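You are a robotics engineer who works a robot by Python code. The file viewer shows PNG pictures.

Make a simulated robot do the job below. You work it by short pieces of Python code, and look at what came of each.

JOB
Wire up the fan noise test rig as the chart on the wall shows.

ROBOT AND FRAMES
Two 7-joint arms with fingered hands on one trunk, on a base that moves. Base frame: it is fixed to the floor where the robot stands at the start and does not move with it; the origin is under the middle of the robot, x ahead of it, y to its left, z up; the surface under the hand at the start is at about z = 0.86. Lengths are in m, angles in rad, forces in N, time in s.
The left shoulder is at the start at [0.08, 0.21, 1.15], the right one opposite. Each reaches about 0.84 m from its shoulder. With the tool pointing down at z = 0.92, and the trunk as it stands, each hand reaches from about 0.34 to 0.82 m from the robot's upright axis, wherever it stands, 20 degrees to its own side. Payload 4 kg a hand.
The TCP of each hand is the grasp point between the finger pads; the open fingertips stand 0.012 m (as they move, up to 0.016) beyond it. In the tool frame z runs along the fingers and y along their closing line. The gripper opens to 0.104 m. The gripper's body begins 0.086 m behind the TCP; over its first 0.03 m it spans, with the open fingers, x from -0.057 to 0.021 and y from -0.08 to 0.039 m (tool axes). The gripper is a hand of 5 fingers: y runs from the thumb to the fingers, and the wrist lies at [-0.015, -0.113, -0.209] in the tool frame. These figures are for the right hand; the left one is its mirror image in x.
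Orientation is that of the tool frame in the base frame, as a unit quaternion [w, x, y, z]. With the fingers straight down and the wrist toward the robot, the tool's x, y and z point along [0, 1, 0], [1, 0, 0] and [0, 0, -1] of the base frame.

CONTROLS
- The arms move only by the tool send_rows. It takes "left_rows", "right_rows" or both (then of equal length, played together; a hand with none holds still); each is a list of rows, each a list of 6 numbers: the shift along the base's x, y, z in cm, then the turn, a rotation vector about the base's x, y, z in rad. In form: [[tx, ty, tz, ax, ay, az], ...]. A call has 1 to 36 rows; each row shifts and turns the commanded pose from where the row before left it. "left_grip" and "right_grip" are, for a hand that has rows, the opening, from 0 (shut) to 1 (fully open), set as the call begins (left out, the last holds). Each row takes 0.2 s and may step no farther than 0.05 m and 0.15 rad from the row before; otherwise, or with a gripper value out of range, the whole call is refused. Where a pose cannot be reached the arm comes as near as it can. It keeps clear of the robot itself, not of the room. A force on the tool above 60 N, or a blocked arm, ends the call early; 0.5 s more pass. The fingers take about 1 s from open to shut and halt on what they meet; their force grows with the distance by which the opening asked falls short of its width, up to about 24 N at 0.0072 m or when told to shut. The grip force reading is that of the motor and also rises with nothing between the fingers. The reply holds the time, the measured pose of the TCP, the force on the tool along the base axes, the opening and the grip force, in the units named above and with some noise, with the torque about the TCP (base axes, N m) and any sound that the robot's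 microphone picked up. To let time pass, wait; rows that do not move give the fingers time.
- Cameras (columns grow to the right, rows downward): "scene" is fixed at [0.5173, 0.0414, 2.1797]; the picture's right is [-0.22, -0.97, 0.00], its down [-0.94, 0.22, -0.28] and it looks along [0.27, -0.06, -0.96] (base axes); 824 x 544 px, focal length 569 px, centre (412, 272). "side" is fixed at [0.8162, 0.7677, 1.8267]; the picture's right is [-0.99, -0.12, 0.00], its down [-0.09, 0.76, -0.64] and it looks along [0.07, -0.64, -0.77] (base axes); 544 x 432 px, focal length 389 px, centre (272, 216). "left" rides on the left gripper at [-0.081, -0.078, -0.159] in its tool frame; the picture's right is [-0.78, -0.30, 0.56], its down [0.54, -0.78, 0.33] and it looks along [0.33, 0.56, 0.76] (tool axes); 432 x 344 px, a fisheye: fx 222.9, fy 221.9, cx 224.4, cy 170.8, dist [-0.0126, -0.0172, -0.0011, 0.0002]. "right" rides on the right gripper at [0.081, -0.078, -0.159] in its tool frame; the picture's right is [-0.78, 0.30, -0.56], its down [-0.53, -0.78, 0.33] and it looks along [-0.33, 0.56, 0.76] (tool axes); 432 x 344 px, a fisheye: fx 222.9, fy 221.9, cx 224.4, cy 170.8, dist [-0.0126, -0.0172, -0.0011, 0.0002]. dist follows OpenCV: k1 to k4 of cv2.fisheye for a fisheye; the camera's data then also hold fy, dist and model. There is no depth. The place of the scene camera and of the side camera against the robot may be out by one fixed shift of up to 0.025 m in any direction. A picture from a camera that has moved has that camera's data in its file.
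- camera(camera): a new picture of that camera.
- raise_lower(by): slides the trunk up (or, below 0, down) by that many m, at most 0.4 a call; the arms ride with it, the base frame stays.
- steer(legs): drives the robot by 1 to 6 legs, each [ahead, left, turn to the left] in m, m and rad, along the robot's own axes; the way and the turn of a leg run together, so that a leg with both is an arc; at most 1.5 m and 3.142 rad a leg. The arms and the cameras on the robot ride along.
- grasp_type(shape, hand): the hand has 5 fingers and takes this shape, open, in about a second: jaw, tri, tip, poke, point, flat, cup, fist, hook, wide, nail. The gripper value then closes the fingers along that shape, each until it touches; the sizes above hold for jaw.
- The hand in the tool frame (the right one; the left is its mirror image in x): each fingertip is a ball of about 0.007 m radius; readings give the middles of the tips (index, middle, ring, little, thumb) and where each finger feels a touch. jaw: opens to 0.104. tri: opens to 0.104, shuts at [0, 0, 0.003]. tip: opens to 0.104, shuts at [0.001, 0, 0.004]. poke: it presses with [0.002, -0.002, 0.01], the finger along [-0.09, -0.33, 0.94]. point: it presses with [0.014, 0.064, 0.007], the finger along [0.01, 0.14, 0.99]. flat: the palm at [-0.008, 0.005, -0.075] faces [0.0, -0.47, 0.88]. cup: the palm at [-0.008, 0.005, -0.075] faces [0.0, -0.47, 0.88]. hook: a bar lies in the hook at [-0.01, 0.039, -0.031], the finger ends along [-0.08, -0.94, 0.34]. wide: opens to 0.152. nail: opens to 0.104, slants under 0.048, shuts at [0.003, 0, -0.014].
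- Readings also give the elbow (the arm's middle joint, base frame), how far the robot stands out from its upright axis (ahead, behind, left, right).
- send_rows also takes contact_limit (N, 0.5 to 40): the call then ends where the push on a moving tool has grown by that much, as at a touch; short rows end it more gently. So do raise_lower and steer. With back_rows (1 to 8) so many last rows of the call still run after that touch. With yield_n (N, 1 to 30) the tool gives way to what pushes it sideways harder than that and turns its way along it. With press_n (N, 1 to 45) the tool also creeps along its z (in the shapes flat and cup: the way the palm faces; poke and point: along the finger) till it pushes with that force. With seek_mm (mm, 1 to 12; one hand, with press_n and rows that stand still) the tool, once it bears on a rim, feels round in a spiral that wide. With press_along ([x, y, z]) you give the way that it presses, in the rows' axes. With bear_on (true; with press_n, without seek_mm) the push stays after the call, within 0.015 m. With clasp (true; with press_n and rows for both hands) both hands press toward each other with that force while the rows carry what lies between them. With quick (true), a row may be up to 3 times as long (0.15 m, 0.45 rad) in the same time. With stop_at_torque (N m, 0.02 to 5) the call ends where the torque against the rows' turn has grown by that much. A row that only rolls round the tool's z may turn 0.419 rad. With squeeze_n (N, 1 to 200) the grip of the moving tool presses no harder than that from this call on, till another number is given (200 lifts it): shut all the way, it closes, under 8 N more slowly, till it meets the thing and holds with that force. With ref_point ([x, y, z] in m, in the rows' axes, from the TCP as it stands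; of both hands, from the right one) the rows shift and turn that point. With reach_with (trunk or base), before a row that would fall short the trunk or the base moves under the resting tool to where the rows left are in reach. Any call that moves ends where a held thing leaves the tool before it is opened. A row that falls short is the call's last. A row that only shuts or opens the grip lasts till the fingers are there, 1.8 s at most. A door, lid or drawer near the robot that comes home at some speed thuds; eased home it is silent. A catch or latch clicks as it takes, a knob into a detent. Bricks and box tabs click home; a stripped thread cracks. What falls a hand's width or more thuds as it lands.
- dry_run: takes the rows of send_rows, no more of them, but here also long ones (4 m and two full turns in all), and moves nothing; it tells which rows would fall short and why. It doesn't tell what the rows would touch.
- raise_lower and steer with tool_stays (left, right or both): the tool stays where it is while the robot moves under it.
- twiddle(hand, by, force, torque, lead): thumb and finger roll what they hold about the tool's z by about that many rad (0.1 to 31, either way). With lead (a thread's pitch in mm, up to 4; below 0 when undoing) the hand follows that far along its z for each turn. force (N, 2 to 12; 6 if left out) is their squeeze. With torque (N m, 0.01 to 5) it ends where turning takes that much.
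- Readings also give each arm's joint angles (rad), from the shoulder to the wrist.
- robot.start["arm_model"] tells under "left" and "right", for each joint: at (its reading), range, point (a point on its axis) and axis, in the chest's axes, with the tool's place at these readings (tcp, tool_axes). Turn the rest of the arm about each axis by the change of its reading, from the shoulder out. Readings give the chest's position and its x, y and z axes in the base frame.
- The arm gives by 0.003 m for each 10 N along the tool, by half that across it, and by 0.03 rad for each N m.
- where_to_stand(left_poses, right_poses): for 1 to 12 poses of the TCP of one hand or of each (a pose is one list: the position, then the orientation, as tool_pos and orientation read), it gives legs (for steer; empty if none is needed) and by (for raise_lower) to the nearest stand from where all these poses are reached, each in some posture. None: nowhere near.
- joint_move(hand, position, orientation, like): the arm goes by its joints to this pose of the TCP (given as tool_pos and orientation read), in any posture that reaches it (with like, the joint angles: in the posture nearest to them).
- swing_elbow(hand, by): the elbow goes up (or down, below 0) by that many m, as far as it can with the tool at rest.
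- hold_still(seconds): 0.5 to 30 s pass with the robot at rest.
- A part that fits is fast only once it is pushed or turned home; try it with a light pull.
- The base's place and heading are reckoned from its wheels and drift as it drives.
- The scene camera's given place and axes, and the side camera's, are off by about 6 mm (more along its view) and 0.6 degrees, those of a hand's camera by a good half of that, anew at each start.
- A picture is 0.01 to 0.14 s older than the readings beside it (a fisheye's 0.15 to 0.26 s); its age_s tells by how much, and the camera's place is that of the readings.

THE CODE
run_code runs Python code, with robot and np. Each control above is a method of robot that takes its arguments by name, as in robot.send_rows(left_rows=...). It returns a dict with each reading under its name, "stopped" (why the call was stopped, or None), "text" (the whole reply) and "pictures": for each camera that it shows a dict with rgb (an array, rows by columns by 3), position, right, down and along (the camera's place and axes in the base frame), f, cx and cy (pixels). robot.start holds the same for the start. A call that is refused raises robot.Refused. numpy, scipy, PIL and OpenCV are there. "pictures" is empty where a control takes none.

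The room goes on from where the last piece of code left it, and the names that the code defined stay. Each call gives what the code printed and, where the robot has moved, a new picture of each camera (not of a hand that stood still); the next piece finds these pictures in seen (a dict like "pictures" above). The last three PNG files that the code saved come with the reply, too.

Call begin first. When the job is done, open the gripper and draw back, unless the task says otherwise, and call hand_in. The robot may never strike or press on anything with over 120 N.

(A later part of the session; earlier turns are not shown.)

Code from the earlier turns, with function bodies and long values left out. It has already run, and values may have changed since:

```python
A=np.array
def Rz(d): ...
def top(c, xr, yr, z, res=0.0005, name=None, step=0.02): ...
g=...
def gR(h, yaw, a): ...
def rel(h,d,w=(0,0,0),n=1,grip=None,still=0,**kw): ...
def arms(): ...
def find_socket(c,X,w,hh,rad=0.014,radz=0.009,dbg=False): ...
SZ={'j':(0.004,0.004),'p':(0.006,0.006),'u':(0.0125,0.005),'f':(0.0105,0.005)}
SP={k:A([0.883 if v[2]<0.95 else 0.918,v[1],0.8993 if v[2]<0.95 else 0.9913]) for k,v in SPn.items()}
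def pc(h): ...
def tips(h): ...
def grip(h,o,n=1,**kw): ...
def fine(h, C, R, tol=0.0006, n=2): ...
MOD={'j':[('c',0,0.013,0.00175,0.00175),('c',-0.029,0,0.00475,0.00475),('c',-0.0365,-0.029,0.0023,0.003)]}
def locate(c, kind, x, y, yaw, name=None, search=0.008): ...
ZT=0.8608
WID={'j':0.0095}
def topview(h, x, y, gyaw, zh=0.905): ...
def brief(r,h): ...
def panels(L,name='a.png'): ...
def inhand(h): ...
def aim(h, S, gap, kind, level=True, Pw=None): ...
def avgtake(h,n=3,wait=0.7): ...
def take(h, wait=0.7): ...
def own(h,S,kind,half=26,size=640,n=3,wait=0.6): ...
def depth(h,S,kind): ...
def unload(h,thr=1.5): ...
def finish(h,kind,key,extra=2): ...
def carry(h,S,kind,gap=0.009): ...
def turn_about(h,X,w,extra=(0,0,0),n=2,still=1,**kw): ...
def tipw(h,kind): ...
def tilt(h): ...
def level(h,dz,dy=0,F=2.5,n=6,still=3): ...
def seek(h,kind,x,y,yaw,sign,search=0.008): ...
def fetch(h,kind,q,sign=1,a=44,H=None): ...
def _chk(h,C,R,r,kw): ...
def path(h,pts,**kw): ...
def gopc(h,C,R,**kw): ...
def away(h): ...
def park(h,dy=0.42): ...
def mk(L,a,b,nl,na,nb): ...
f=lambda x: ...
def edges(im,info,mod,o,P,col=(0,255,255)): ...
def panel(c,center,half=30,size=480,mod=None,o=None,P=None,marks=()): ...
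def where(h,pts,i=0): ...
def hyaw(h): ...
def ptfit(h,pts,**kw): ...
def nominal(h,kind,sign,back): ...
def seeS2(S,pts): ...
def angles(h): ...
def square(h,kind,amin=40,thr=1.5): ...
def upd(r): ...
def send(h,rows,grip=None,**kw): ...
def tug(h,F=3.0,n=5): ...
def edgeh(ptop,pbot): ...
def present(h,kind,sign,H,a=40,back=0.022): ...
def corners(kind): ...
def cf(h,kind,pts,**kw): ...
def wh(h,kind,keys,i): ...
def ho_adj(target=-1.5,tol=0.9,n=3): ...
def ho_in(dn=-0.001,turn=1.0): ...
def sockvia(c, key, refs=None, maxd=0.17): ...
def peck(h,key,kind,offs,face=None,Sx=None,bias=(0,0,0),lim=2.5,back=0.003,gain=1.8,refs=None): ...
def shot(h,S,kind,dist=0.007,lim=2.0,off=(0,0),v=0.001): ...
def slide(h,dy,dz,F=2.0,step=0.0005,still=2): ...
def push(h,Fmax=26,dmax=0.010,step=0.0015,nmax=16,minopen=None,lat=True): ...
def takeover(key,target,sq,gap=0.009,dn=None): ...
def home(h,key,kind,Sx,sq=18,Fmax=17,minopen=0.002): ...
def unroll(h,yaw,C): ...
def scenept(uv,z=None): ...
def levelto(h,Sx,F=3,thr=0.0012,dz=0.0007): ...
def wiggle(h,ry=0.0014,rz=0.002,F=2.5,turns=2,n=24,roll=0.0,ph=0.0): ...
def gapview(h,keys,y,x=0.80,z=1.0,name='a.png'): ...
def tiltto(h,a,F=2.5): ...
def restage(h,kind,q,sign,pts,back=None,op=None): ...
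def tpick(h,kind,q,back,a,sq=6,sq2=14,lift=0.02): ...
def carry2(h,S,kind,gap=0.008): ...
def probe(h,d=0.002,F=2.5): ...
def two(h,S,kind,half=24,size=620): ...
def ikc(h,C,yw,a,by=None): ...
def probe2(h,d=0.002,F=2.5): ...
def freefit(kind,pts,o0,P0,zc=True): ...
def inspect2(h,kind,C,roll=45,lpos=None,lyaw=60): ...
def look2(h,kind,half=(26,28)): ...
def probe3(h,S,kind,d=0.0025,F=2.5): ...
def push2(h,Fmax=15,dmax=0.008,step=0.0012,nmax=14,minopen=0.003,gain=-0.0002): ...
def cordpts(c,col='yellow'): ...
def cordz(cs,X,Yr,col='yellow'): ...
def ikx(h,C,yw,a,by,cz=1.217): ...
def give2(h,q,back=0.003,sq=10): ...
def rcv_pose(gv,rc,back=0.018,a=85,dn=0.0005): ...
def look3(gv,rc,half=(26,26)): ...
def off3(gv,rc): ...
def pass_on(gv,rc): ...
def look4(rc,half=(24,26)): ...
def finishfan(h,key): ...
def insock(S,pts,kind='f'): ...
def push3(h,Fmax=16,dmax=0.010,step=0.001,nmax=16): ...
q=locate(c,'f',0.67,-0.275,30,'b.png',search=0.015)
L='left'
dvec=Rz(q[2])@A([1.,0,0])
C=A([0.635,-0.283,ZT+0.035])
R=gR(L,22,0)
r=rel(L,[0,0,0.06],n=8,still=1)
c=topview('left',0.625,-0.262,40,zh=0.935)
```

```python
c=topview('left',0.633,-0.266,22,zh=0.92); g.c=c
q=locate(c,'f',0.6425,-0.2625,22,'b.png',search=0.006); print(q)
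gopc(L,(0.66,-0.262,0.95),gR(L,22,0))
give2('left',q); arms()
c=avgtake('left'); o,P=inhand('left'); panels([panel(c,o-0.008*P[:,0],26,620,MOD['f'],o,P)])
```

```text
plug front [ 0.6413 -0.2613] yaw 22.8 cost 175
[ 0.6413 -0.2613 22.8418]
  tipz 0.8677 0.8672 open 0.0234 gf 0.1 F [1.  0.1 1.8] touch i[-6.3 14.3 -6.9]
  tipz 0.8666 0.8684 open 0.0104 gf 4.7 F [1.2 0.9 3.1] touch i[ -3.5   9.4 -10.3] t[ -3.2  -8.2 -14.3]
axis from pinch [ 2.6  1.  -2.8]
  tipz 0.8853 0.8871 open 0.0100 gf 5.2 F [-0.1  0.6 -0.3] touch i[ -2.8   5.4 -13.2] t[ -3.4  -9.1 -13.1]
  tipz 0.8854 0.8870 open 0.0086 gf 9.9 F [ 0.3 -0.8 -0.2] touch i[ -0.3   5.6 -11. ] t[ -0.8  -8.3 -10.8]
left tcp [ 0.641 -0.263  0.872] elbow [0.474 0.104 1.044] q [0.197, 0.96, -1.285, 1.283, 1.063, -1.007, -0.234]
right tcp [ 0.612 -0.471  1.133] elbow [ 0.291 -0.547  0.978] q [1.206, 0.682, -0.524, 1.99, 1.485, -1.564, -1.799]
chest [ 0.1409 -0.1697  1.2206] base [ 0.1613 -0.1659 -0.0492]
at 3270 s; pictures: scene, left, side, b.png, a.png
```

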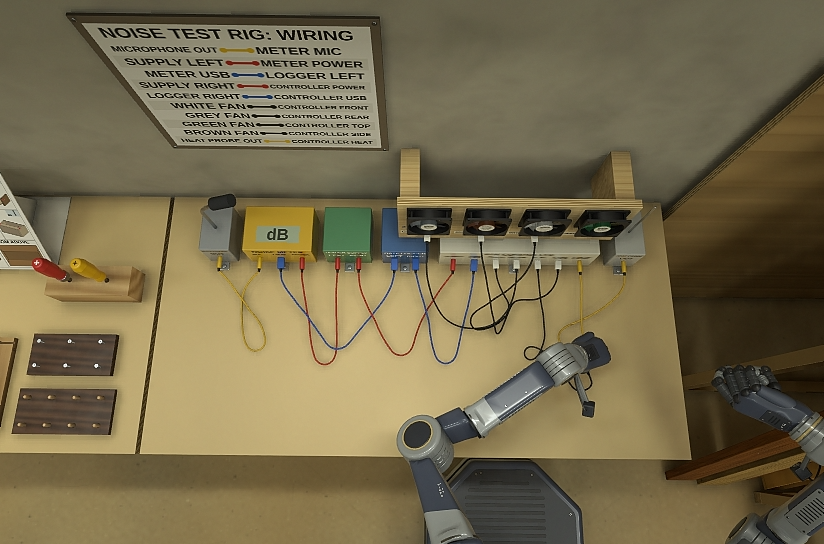

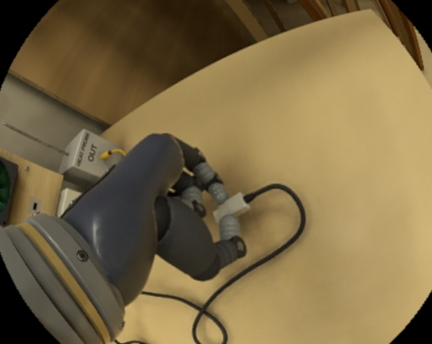

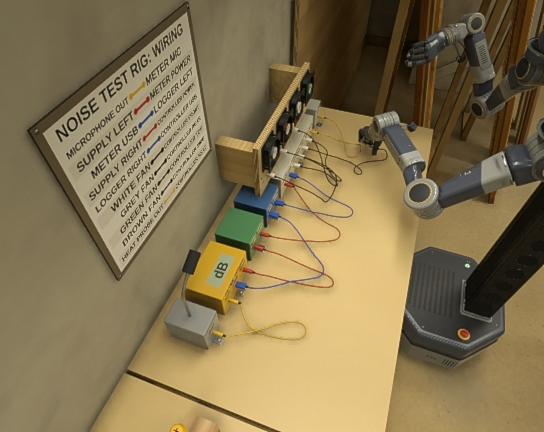

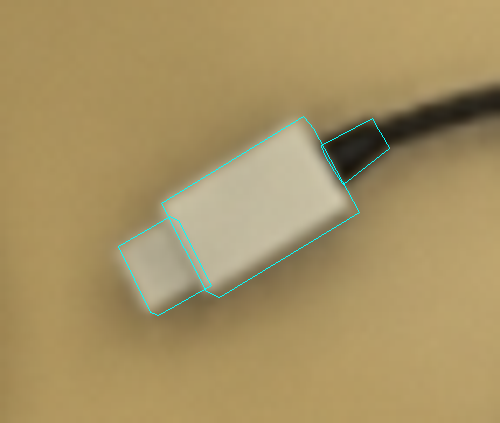

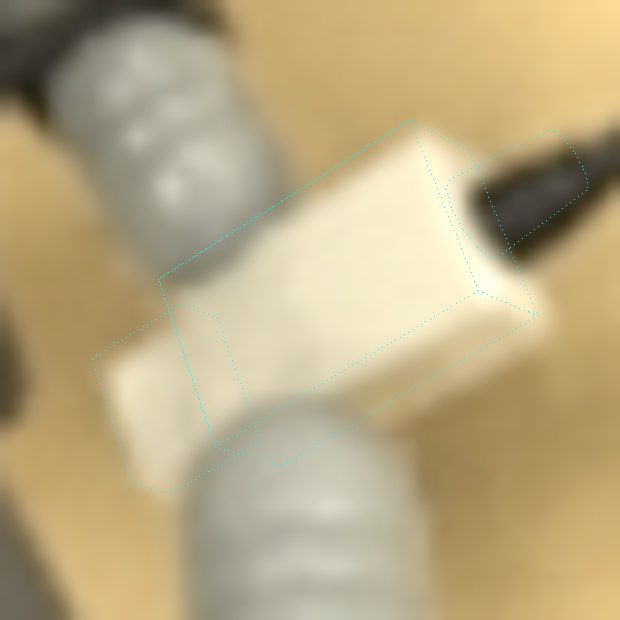

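```python
H=A([0.738,-0.232,1.025])
r=path('left',[((0.655,-0.255,0.97),gR('left',18,0)),((0.70,-0.24,1.02),gR('left',12,0)),(H,gR('left',10,0))],step=0.012); brief(r,'left')
C,RR,P=rcv_pose('left','right')
gopc('right',(0.63,-0.35,1.11),gR('right',5,78)); c2=take('right')
gopc('right',C+P@A([-0.085,0,0.045]),RR); grip('right',(WID['f']+0.011)/0.104,3); c3=take('right')
gopc('right',C+P@A([-0.04,0,0.02]),RR)
look3('left','right'); arms()
for cc in (c2,c3,g.c2[0]): print(find_socket(cc,SP['GREEN'],*SZ['f'],rad=0.016,radz=0.008))
```

```text
tipz 1.0227 1.0245 open 0.0086 gf 9.9 F [-1.2  0.6  0.3] touch i[ -1.5   6.5 -11.6] t[ -1.4  -8.1 -12. ]
low elbow [ 0.2758 -0.4621  0.9304]
low elbow [ 0.2432 -0.4038  0.919 ]
low elbow [ 0.2729 -0.4335  0.9253]
0 {'blob': (384, 271), 'r+b': (364, 180), 'r-b': (300, 324), 'r-t': (391, 373), 'f+b': (278, 249), 'f-b': (218, 382), 'n+b': (260, 296), 'n-b': (216, 394)}
1 {'blob': (1113, 207), 'r+t': (1098, 291), 'r-t': (1030, 120), 'r+b': (1158, 316), 'f+t': (835, 447), 'f-t': (779, 279), 'n+t': (753, 484), 'n-t': (712, 358)}
left tcp [ 0.741 -0.231  1.009] elbow [0.53  0.069 1.138] q [0.044, 1.337, -1.026, 0.792, 1.468, -1.312, -0.777]
right tcp [ 0.698 -0.236  1.044] elbow [ 0.273 -0.434  0.925] q [0.791, 0.248, -0.894, 1.854, 1.203, -0.812, -2.368]
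chest [ 0.1417 -0.1691  1.2217] base [ 0.1613 -0.1659 -0.0492]
(array([ 0.918 , -0.2599,  0.9897]), np.float64(0.41204943321020504))
(array([ 0.918 , -0.2604,  0.9905]), np.float64(0.5037620708985365))
(array([ 0.918 , -0.2595,  0.9918]), np.float64(0.46865485267940066))
at 3282 s; pictures: scene, right, left, side, a.png
```

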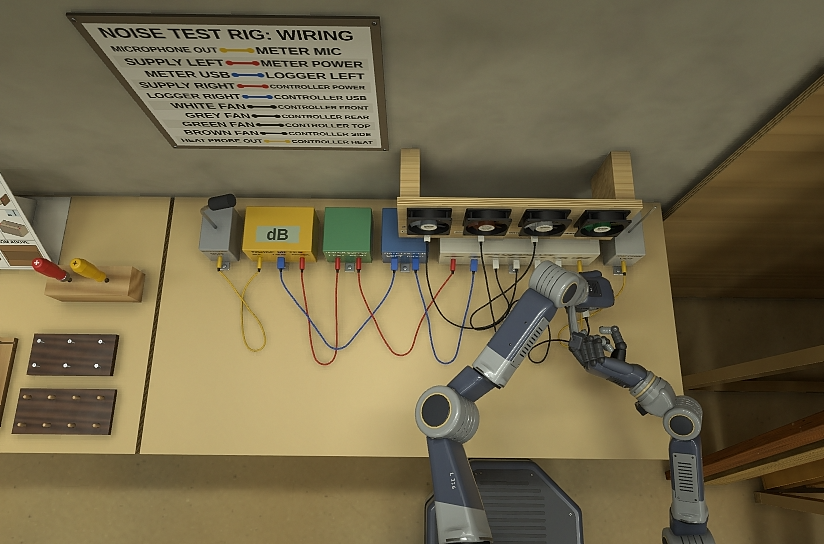

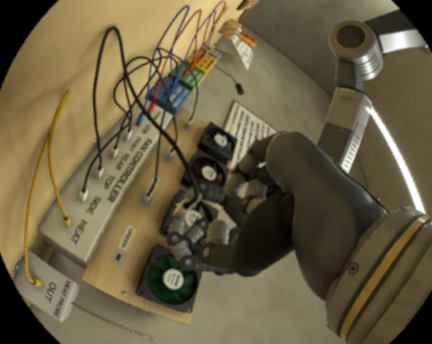

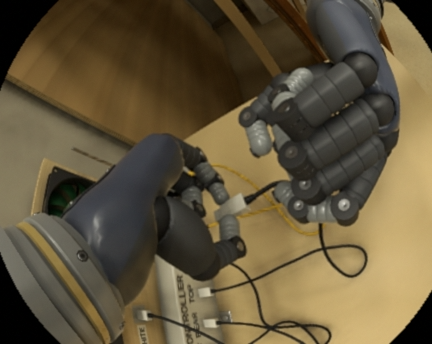

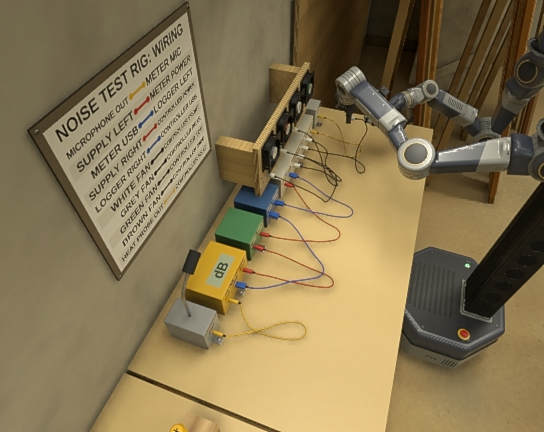

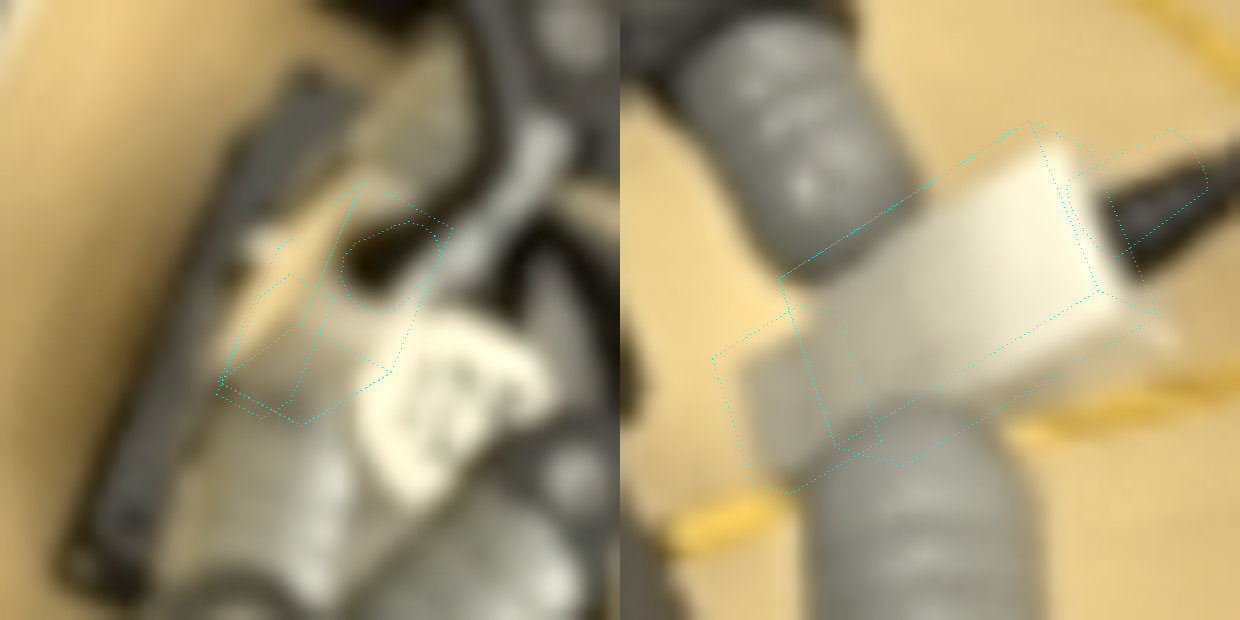

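```python
SG=A([0.918,-0.260,0.9908])
cf('left','f',[('blob',(372,262)),('r+b',(352,172)),('f-b',(220,368)),('r-t',(1052,140)),('r+t',(1120,312)),('r+b',(1182,348)),('blob',(1132,238)),('n-t',(738,370)),('n+t',(772,488))],sp=(.003,.002,.002),sa=(8,6),sr=2)
print(angles('left'))
C,RR,P=rcv_pose('left','right',back=0.0185,a=84)
gopc('right',C+P@A([-0.016,0,0.003]),RR); print(off3('left','right'))
look3('left','right'); arms()
```

```text
pt fit shift [-0.2  0.9 -1.3] pitch,yaw,roll [-0.4 -1.3 -0.7] res px [ 0.3 -1.3  0.2 -1.2 -0.8 -0.1 -0.  -0.1 -0.1  0.1 -0.5 -1.   0.1 -0.9 -0.8 -0.2 -0.4  0.5]
[ 0.5  8.8 -0.4]
low elbow [ 0.2832 -0.4424  0.9269]
[-33.8   1.5   3.7]
0 {'blob': (405, 264), 'r+b': (378, 166), 'r-b': (317, 324), 'r-t': (414, 374), 'f+b': (260, 241), 'f-b': (202, 386), 'n+b': (233, 291), 'n-b': (190, 398)}
1 {'blob': (1121, 215), 'r+t': (1106, 301), 'r-t': (1040, 127), 'r+b': (1164, 324), 'f+t': (840, 449), 'f-t': (785, 279), 'n+t': (756, 482), 'n-t': (717, 356)}
left tcp [ 0.741 -0.231  1.009] elbow [0.53  0.069 1.138] q [0.044, 1.337, -1.026, 0.792, 1.468, -1.312, -0.777]
right tcp [ 0.721 -0.231  1.024] elbow [ 0.283 -0.442  0.927] q [0.731, 0.295, -0.897, 1.758, 1.196, -0.723, -2.374]
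chest [ 0.1417 -0.1691  1.2217] base [ 0.1613 -0.1659 -0.0492]
at 3284 s; pictures: scene, right, side, a.png
```

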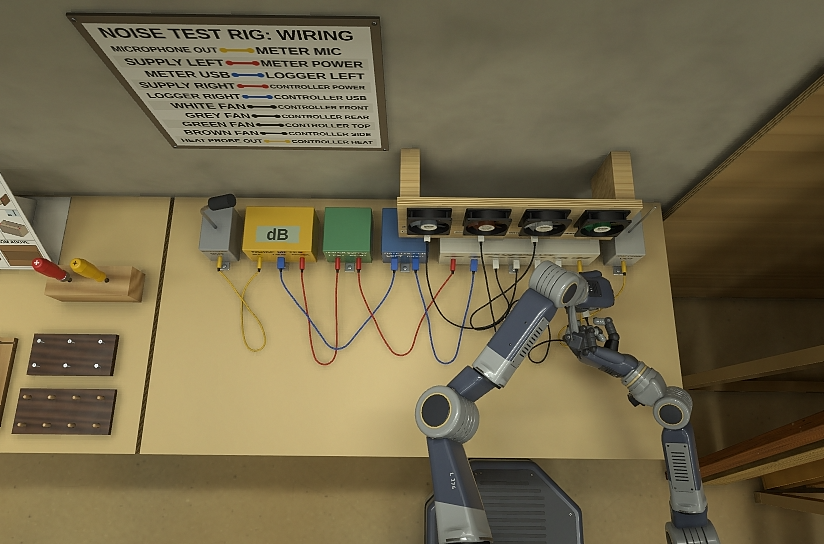

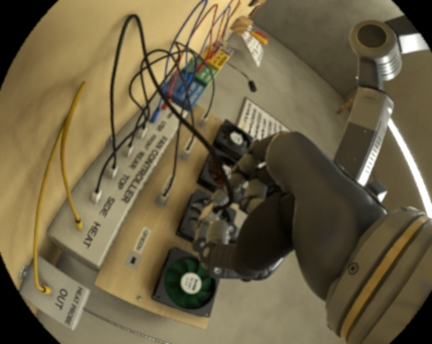

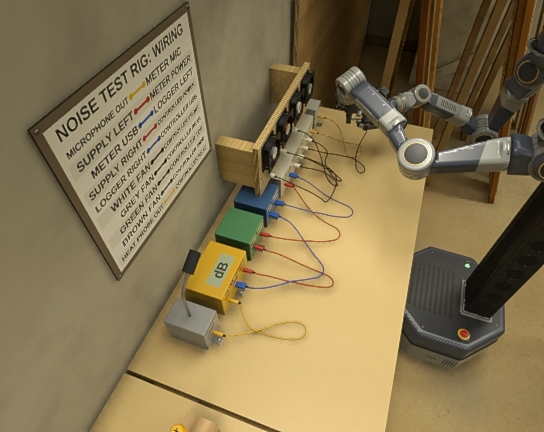

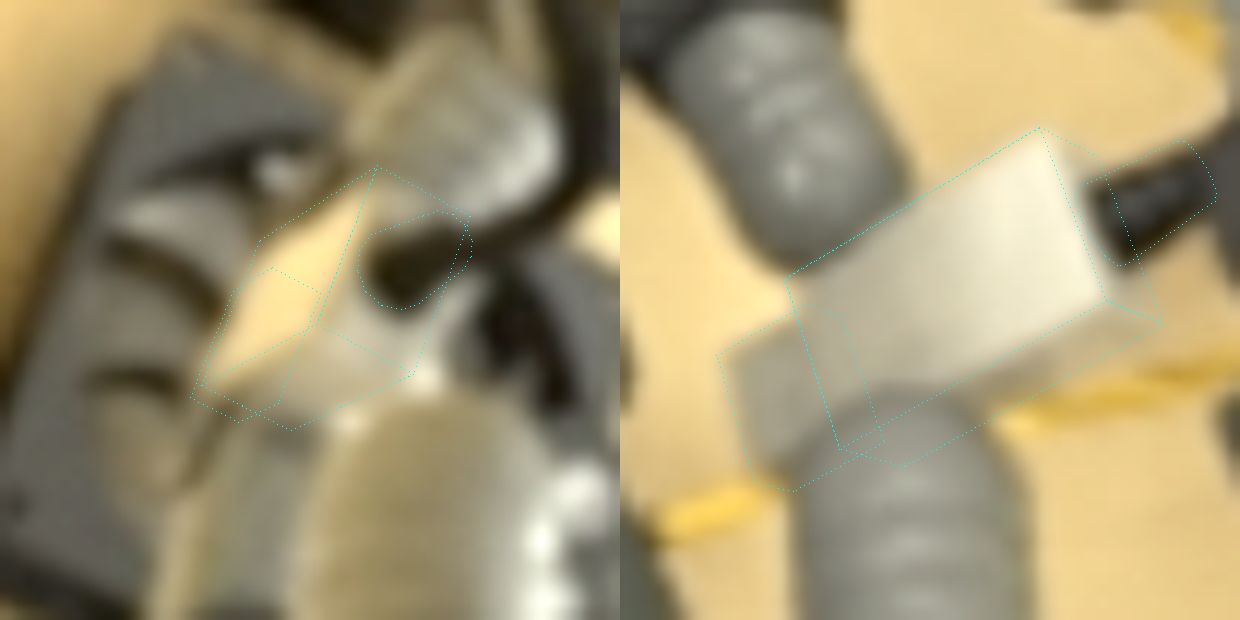

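```python
d=C+P@A([-0.001,-0.0003,0.0])-pc('right')
r=rel('right',d,n=10,still=2,contact_limit=2.5); print(r['stopped'],off3('left','right')); brief(r,'right'); brief(r,'left')
look3('left','right')
```

```text
None [-19.8   2.7  -1.2]
  tipz 1.0181 1.0184 open 0.0249 gf 0.1 F [ 0.1 -0.6 -0.8] touch -
  tipz 1.0225 1.0246 open 0.0085 gf 10.1 F [-0.   0.5  0.5] touch i[ -2.4   5.6 -10.9] t[ -1.8  -8.4 -12. ]
0 {'blob': (424, 266), 'r+b': (393, 163), 'r-b': (333, 330), 'r-t': (434, 383), 'f+b': (255, 242), 'f-b': (197, 396), 'n+b': (223, 296), 'n-b': (180, 409)}
1 {'blob': (1121, 215), 'r+t': (1106, 301), 'r-t': (1040, 127), 'r+b': (1164, 324), 'f+t': (840, 449), 'f-t': (785, 279), 'n+t': (756, 482), 'n-t': (717, 356)}
at 3287 s; pictures: scene, right, side, a.png
```

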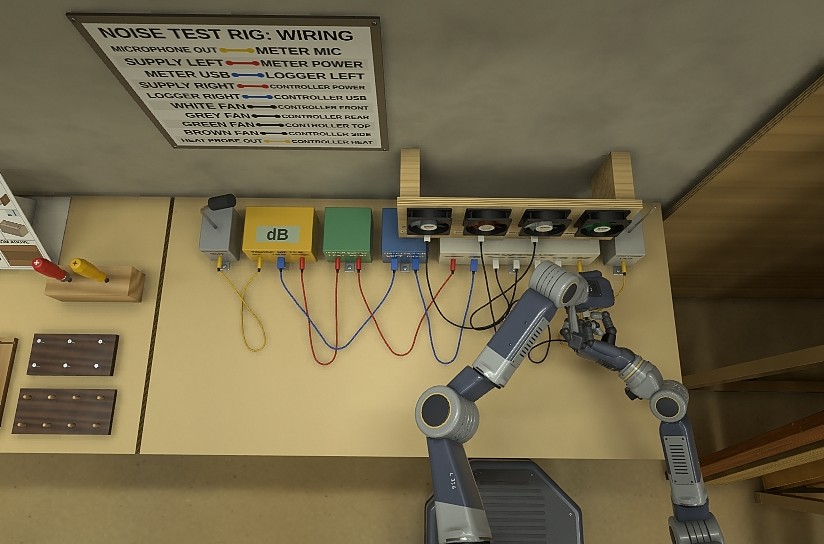

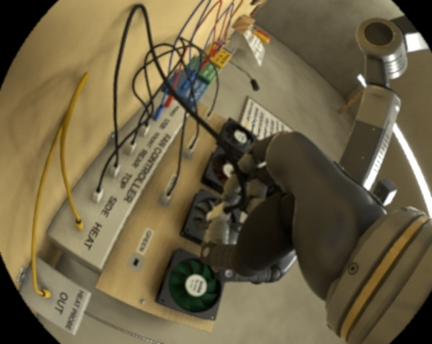

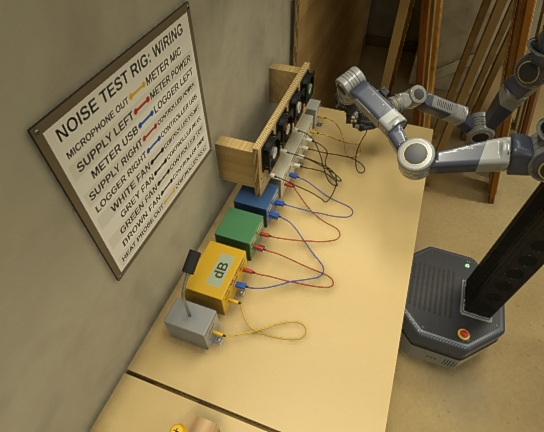

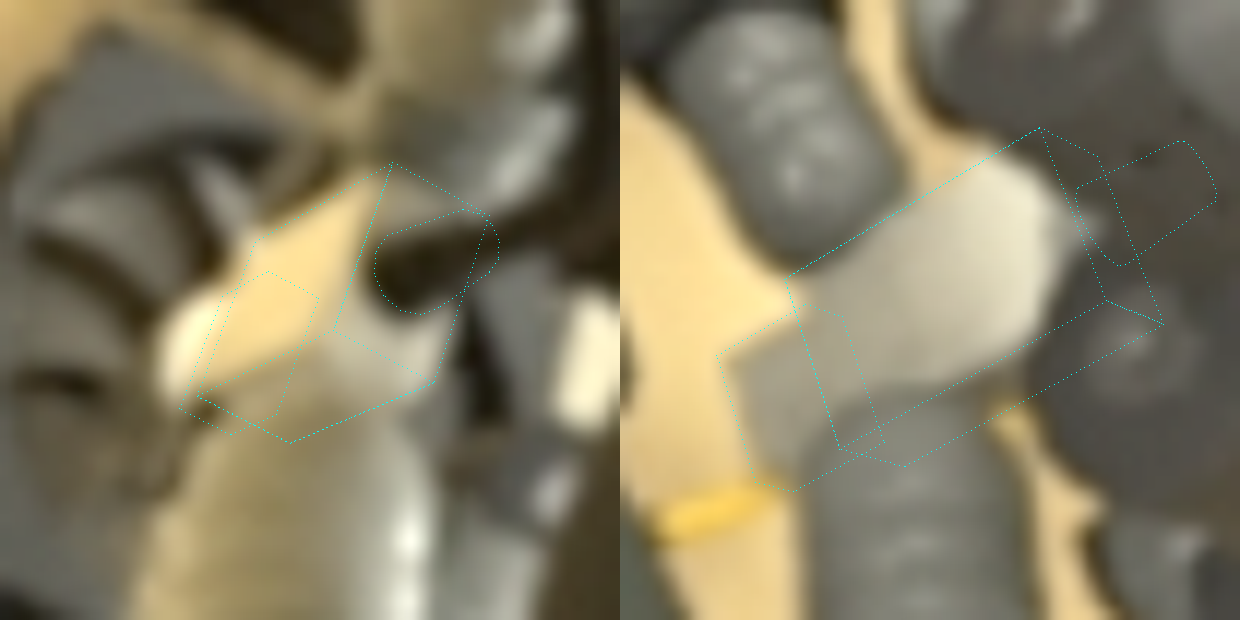

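```python
r=rel('right',P@A([0.0,-0.0016,0.0008]),n=3,still=2,contact_limit=2.5); print(r['stopped'],off3('left','right')); brief(r,'right')
r=grip('right',0,6,squeeze_n=10); brief(r,'right'); brief(r,'left'); print(off3('left','right'))
look3('left','right')
```

```text
None [-21.4   1.8  -0.1]
  tipz 1.0190 1.0194 open 0.0249 gf 0.0 F [ 0.6  0.4 -0.6] touch -
  tipz 1.0180 1.0191 open 0.0081 gf 10.2 F [-0.5  0.2  0.7] touch i[  2.1   5.9 -10.1] t[  2.3  -7.5 -14. ]
  tipz 1.0223 1.0244 open 0.0081 gf 10.4 F [-0.1 -0.5 -1. ] touch i[-0.8  4.6 -9.5] t[ -3.6  -8.9 -13.6]
[-21.    1.9   0.3]
0 {'blob': (413, 259), 'r+b': (382, 156), 'r-b': (322, 323), 'r-t': (423, 375), 'f+b': (247, 238), 'f-b': (189, 391), 'n+b': (215, 292), 'n-b': (173, 404)}
1 {'blob': (1121, 215), 'r+t': (1106, 301), 'r-t': (1040, 127), 'r+b': (1164, 324), 'f+t': (840, 449), 'f-t': (785, 279), 'n+t': (756, 482), 'n-t': (717, 356)}
at 3291 s; pictures: scene, right, side, a.png
```

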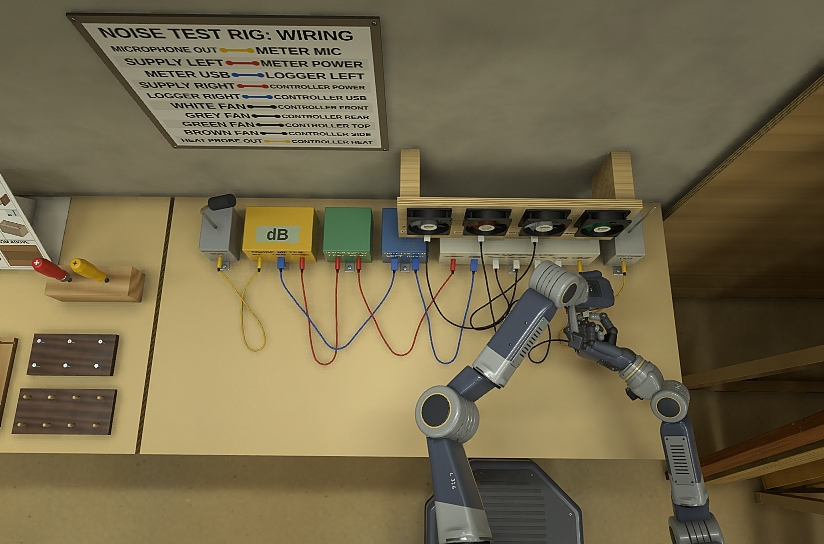

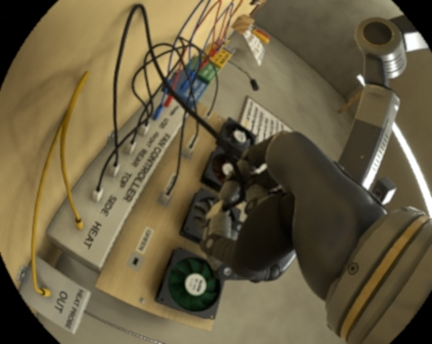

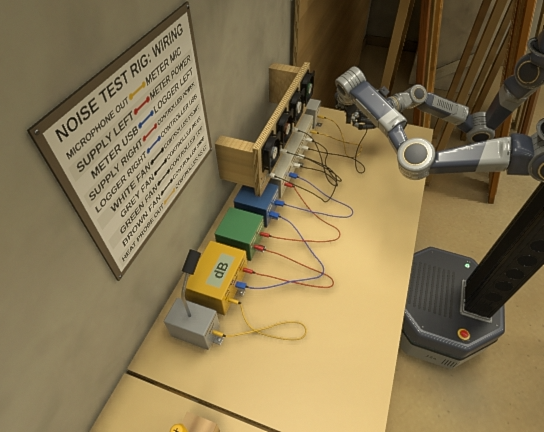

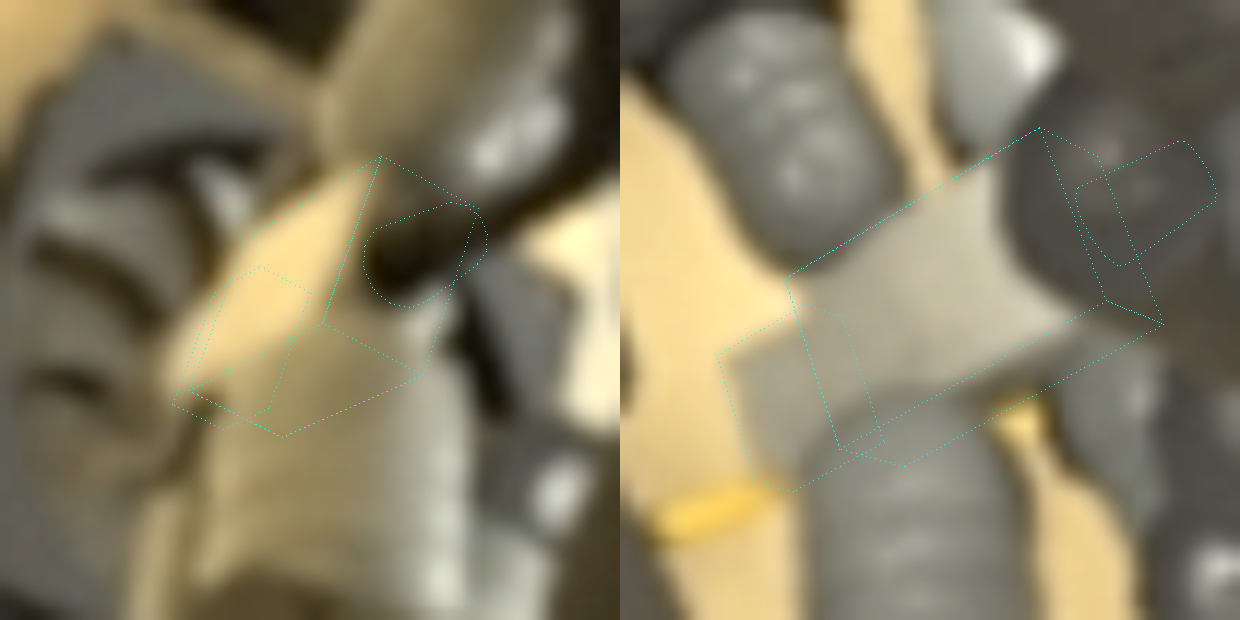

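```python
pass_on('left','right'); look4('right')
```

```text
tipz 1.0193 1.0191 open 0.0082 gf 10.3 F [-0.7 -0.1  0.4] touch i[  1.    6.2 -10.3] t[  1.1  -7.7 -12. ]
  tipz 1.0193 1.0191 open 0.0082 gf 10.0 F [ 0.1 -0.5 -1.3] touch i[ 1.4  4.7 -9.7] t[  0.5  -9.2 -12.1]
0 {'blob': (422, 255), 'r+b': (388, 143), 'r-b': (324, 324), 'f+b': (242, 232), 'f-b': (179, 398), 'n+b': (208, 291), 'n-b': (161, 412)}
1 {'f+t': (875, 419), 'f-t': (805, 263), 'n+t': (781, 458), 'n-t': (731, 341), 'n+b': (805, 469), 'f+b': (915, 440)}
at 3298 s; pictures: scene, left, side, a.png
```

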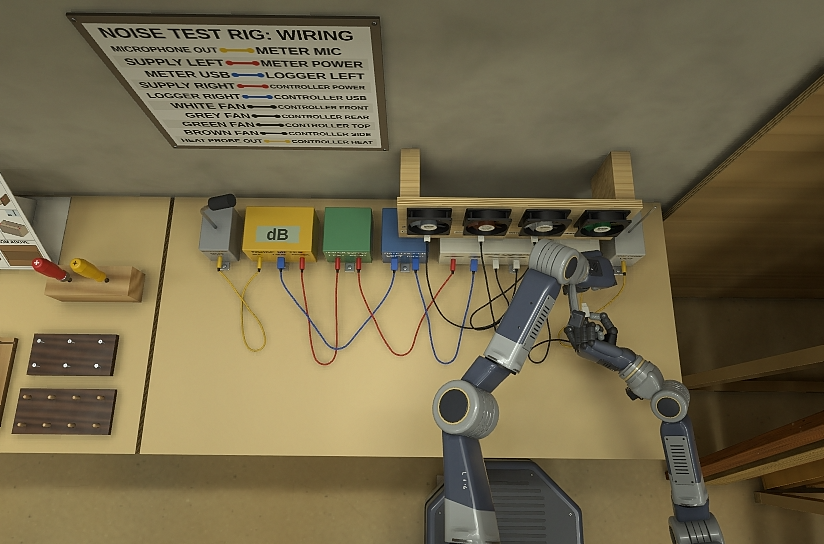

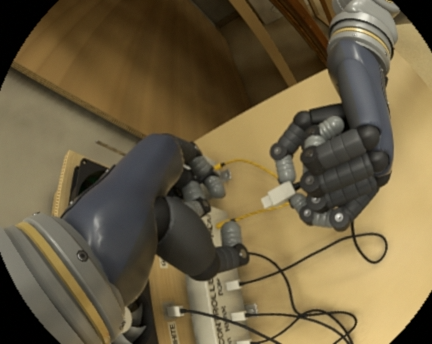

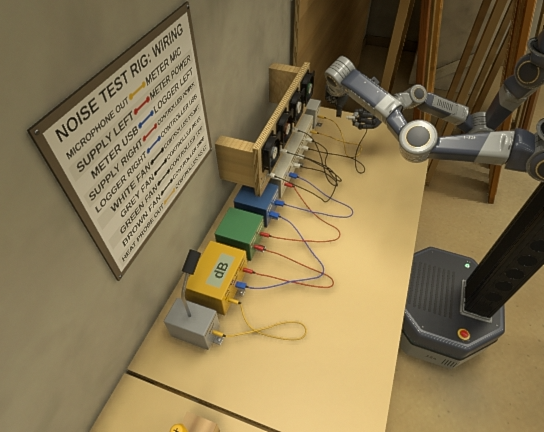

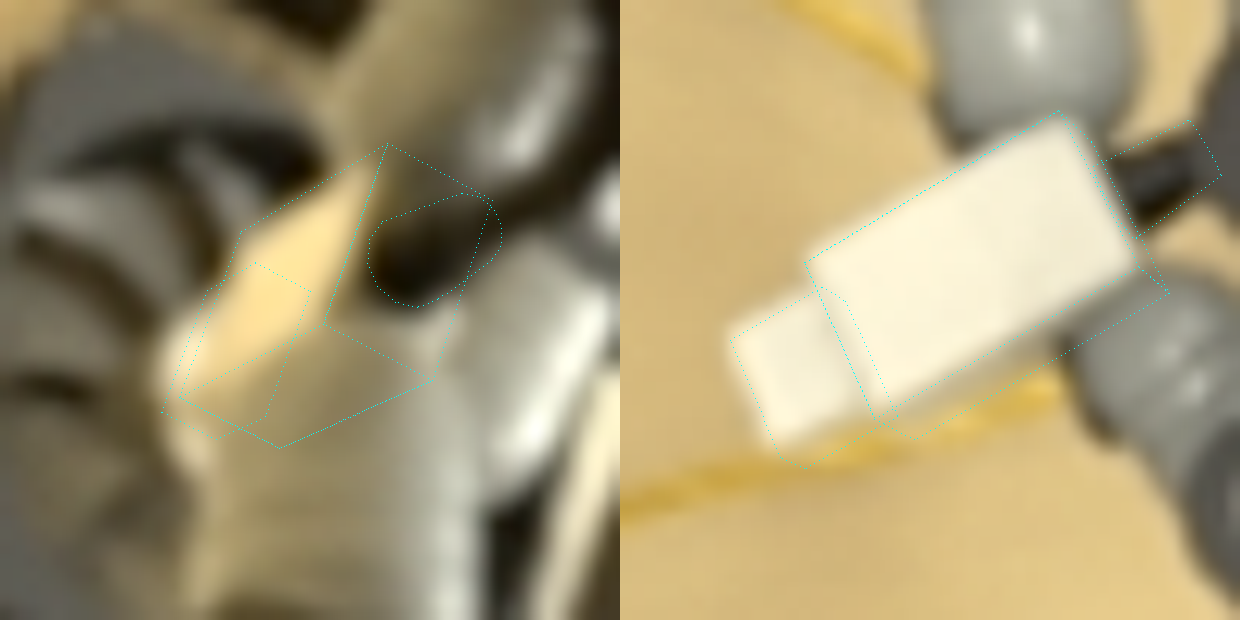

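```python
cf('right','f',[('blob',(415,265)),('r+b',(380,152)),('f+b',(243,238)),('f-t',(803,256)),('f+t',(873,412)),('n-t',(722,332)),('n+t',(772,452)),('r-t',(1062,112)),('r+t',(1140,265))],sp=(.003,.002,.002),sa=(6,6),sr=1)
h='right'; o,P=inhand(h); print((P.T@(pc(h)-o)*1e3).round(1),angles(h))
rel('left',[0,0.03,0.03],n=3); path('left',[((0.72,-0.06,1.14),gR('left',25,0)),((0.63,0.11,1.13),gR('left',60,0))],step=0.03)
S=SG.copy(); Ct,Rt=aim(h,S,0.014,'f')
r=path(h,[(Ct+[-0.10,0.005,0.022],Rt),(Ct+[-0.04,0,0.01],Rt)],step=0.012,astep=0.06); brief(r,h); print(tilt(h))
c0=take(h); Sx,sc=find_socket(c0,S,*SZ['f'],rad=0.006,radz=0.005); print(Sx,sc)
if sc>0.25: S=Sx.copy()
Ct,Rt=aim(h,S,0.012,'f')
r=rel(h,Ct-pc(h),n=12,still=2,contact_limit=2.5); print(r['stopped']); brief(r,h)
c=own(h,S,'f',n=5); arms()
wh(h,'f',['blob','r+b','f+b','f-b','n-b','n-t'],0);wh(h,'f',['f+b','f-b','n-b','n-t','n+b'],1)
```

```text
pt fit shift [ 0.1 -0.4 -0.2] pitch,yaw,roll [-1.9 -0.1 -0.2] res px [-0.  -0.5  0.  -0.3  0.   0.2 -0.2  0.  -0.2  0.1  0.2  0.1  0.2 -0.1 -0.3 -0.4 -0.2 -0.2]
[-21.1   2.3   0.6] [ 2.3  8.7 -0.7]
low elbow [ 0.3823 -0.4672  0.9717]
  tipz 0.9999 1.0006 open 0.0077 gf 9.6 F [0.1 1.4 0.4] touch i[  0.7   4.9 -10.1] t[  1.5 -10.  -12.5]
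82.20351605299906
[ 0.918  -0.2599  0.9919] 0.667690068379989
None
  tipz 0.9929 0.9935 open 0.0077 gf 10.0 F [-0.2  0.   0.5] touch i[  1.4   5.  -10.4] t[  1.5  -8.7 -12.4]
tip-socket mm [-11.1  -1.    0.4]
left tcp [0.63  0.112 1.116] elbow [0.363 0.296 1.118] q [1.075, 1.276, -0.883, 1.721, 1.367, -1.632, -0.056]
right tcp [ 0.892 -0.259  0.993] elbow [ 0.417 -0.457  0.988] q [0.337, 0.747, -0.703, 1.028, 1.604, -0.447, -2.632]
chest [ 0.1411 -0.1679  1.2209] base [ 0.1613 -0.1659 -0.0492]
0 {'blob': (420, 271), 'r+b': (387, 165), 'f+b': (257, 254), 'f-b': (198, 412), 'n-b': (184, 427), 'n-t': (237, 453)}
1 {'f+b': (1026, 83), 'f-b': (917, 377), 'n-b': (891, 405), 'n-t': (990, 453), 'n+b': (971, 190)}
at 3311 s; pictures: scene, right, left, side, a.png
```

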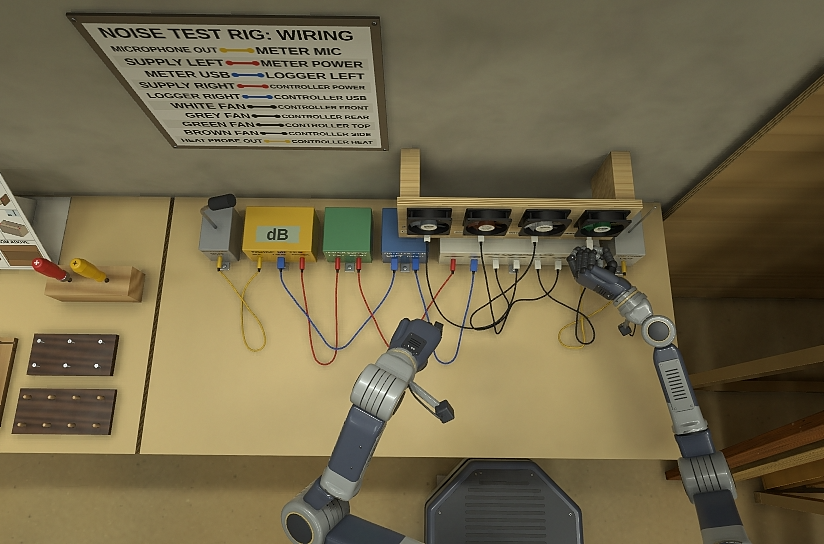

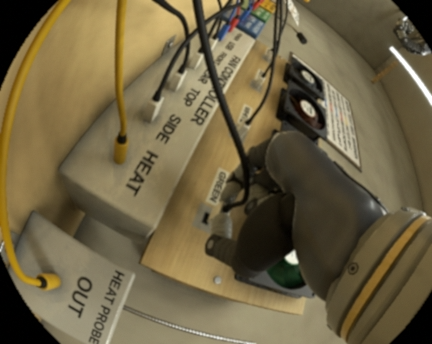

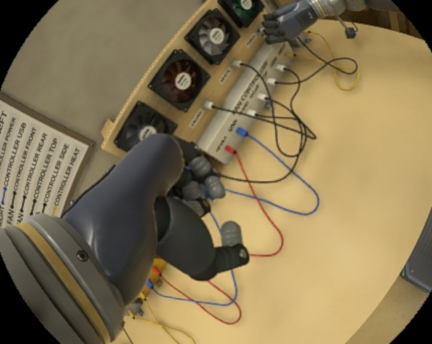

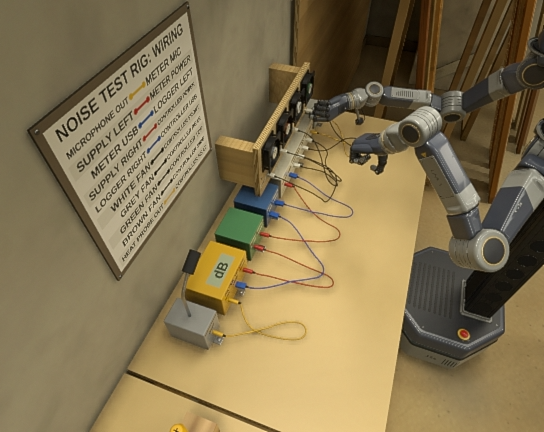

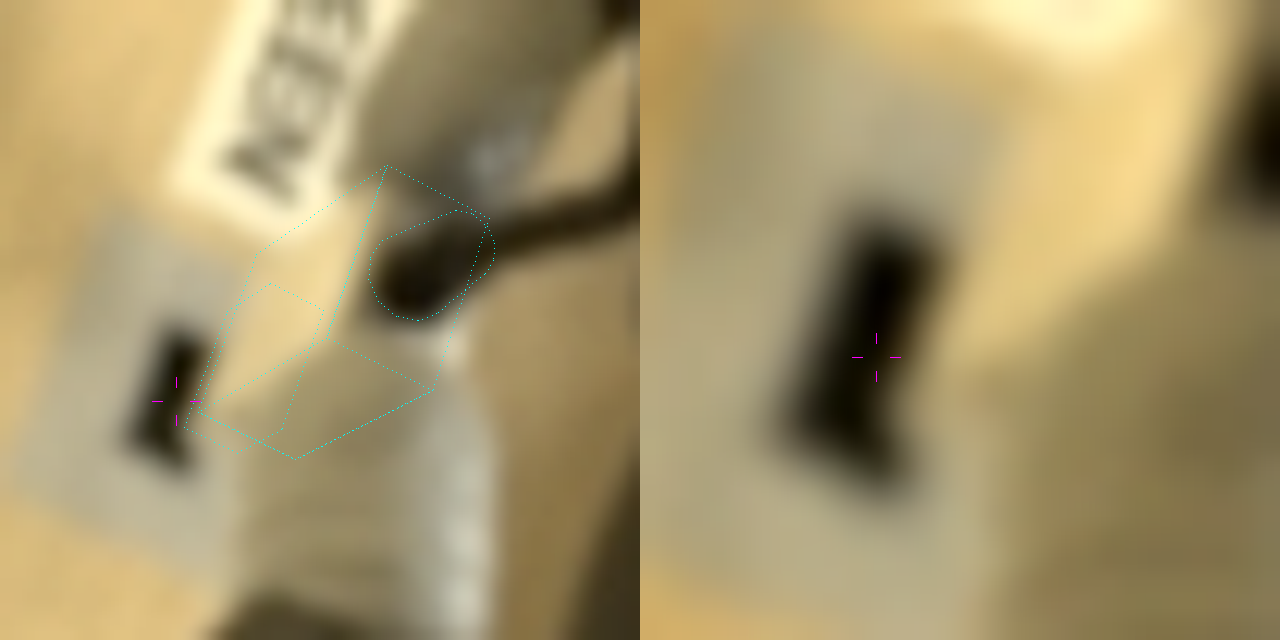

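```python
S2=seeS2(S,[((-0.00525,-0.0025),(772,440)),((0.00525,-0.0025),(858,200)),((-0.00525,0.0025),(893,508))])
cf(h,'f',[('blob',(413,279)),('n-b',(888,412))],sp=(.0007,.002,.002),sa=(2,2),sr=1)
S=S2; print(depth(h,S,'f'),angles(h))
d=depth(h,S,'f')/1e3; r=rel(h,[0.005,-d[1],-d[2]],n=4,still=2,contact_limit=2); print(r['stopped'],depth(h,S,'f'))
c=own(h,S,'f',n=4)
```

```text
socket seen off by [[0.0, -0.2, -0.5], [0.0, 0.9, -0.7], [0.0, -0.6, 0.4]]
pt fit shift [ 0.1 -0.6 -0.2] pitch,yaw,roll [-0.3  0.5 -0. ] res px [ 0.1 -0.1 -0.1  0. ]
[-11.   -1.4   0.6] [0.5 0.7 0. ]
None [-7.2  0.3 -0.7]
tip-socket mm [-7.3  0.3 -0.7]
at 3313 s; pictures: scene, right, side, a.png
```

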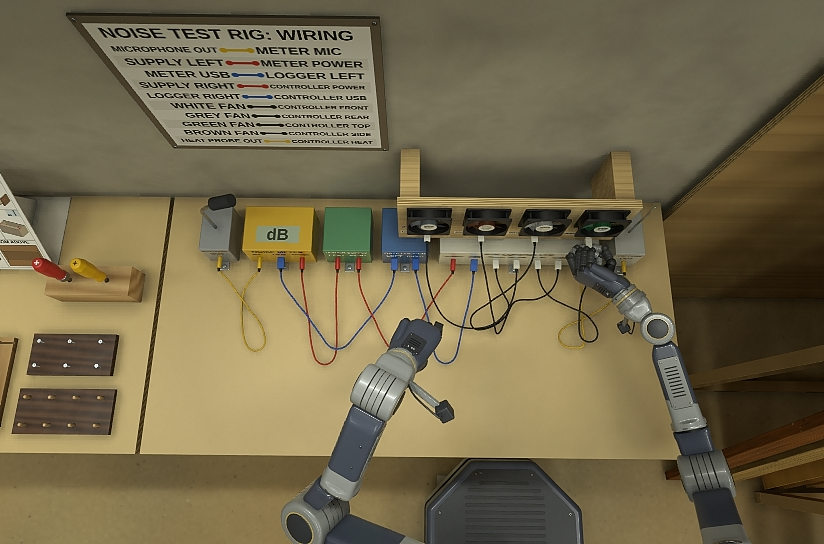

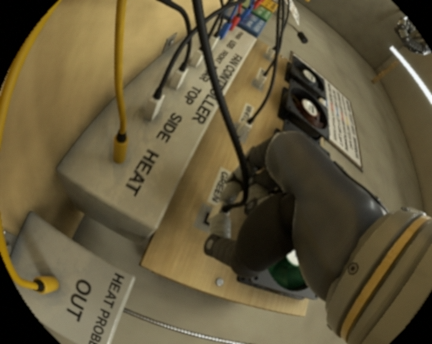

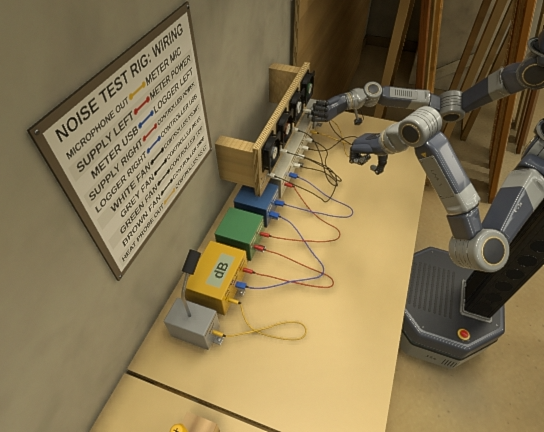

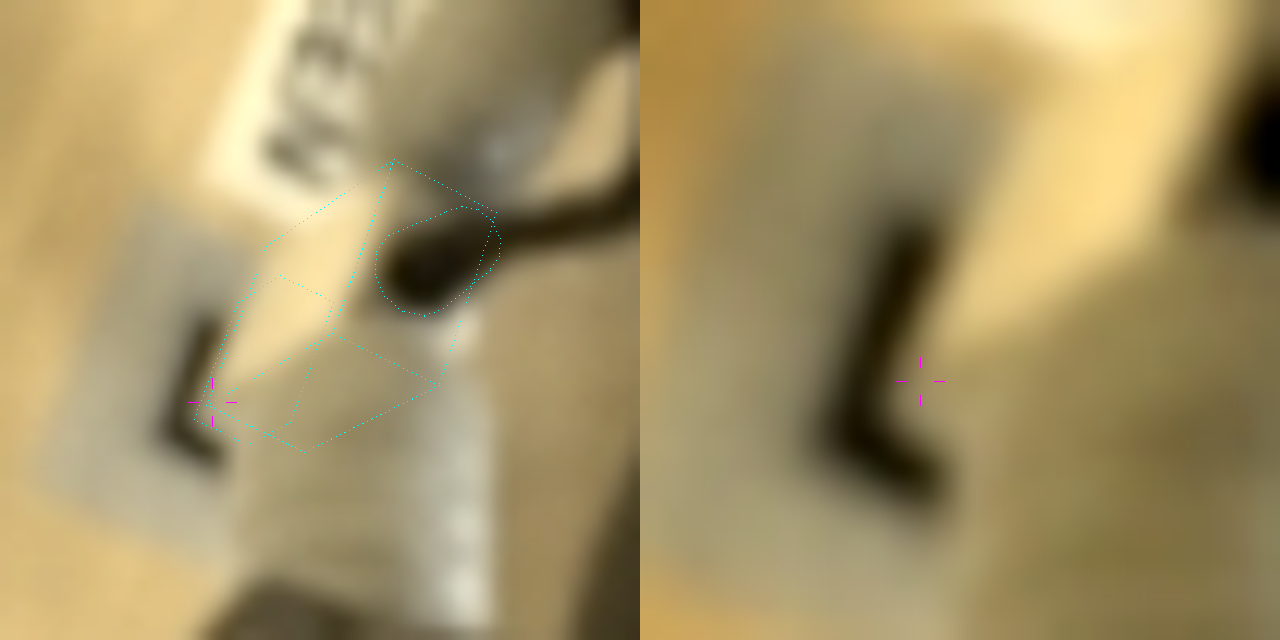

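```python
S2=seeS2(S,[((-0.00525,-0.0025),(808,445)),((0.00525,-0.0025),(893,200)),((-0.00525,0.0025),(935,515))])
S=S2; print(depth(h,S,'f'))
r=shot(h,S,'f',dist=0.008,off=(0,0))
c=own(h,S,'f',n=4)
```

```text
socket seen off by [[0.0, 0.5, -1.0], [0.0, 1.6, -1.3], [0.0, 0.2, 0.1]]
[-7.3 -0.5  0. ]
offset [-7.3 -0.5  0. ]
depth [-1.   0.2  1.9] F [-0.7 -0.3 -0.1] touch pinch [-30.2   2.7   2.5]
tip-socket mm [-1.   0.2  1.8]
at 3316 s; pictures: scene, right, side, a.png
```

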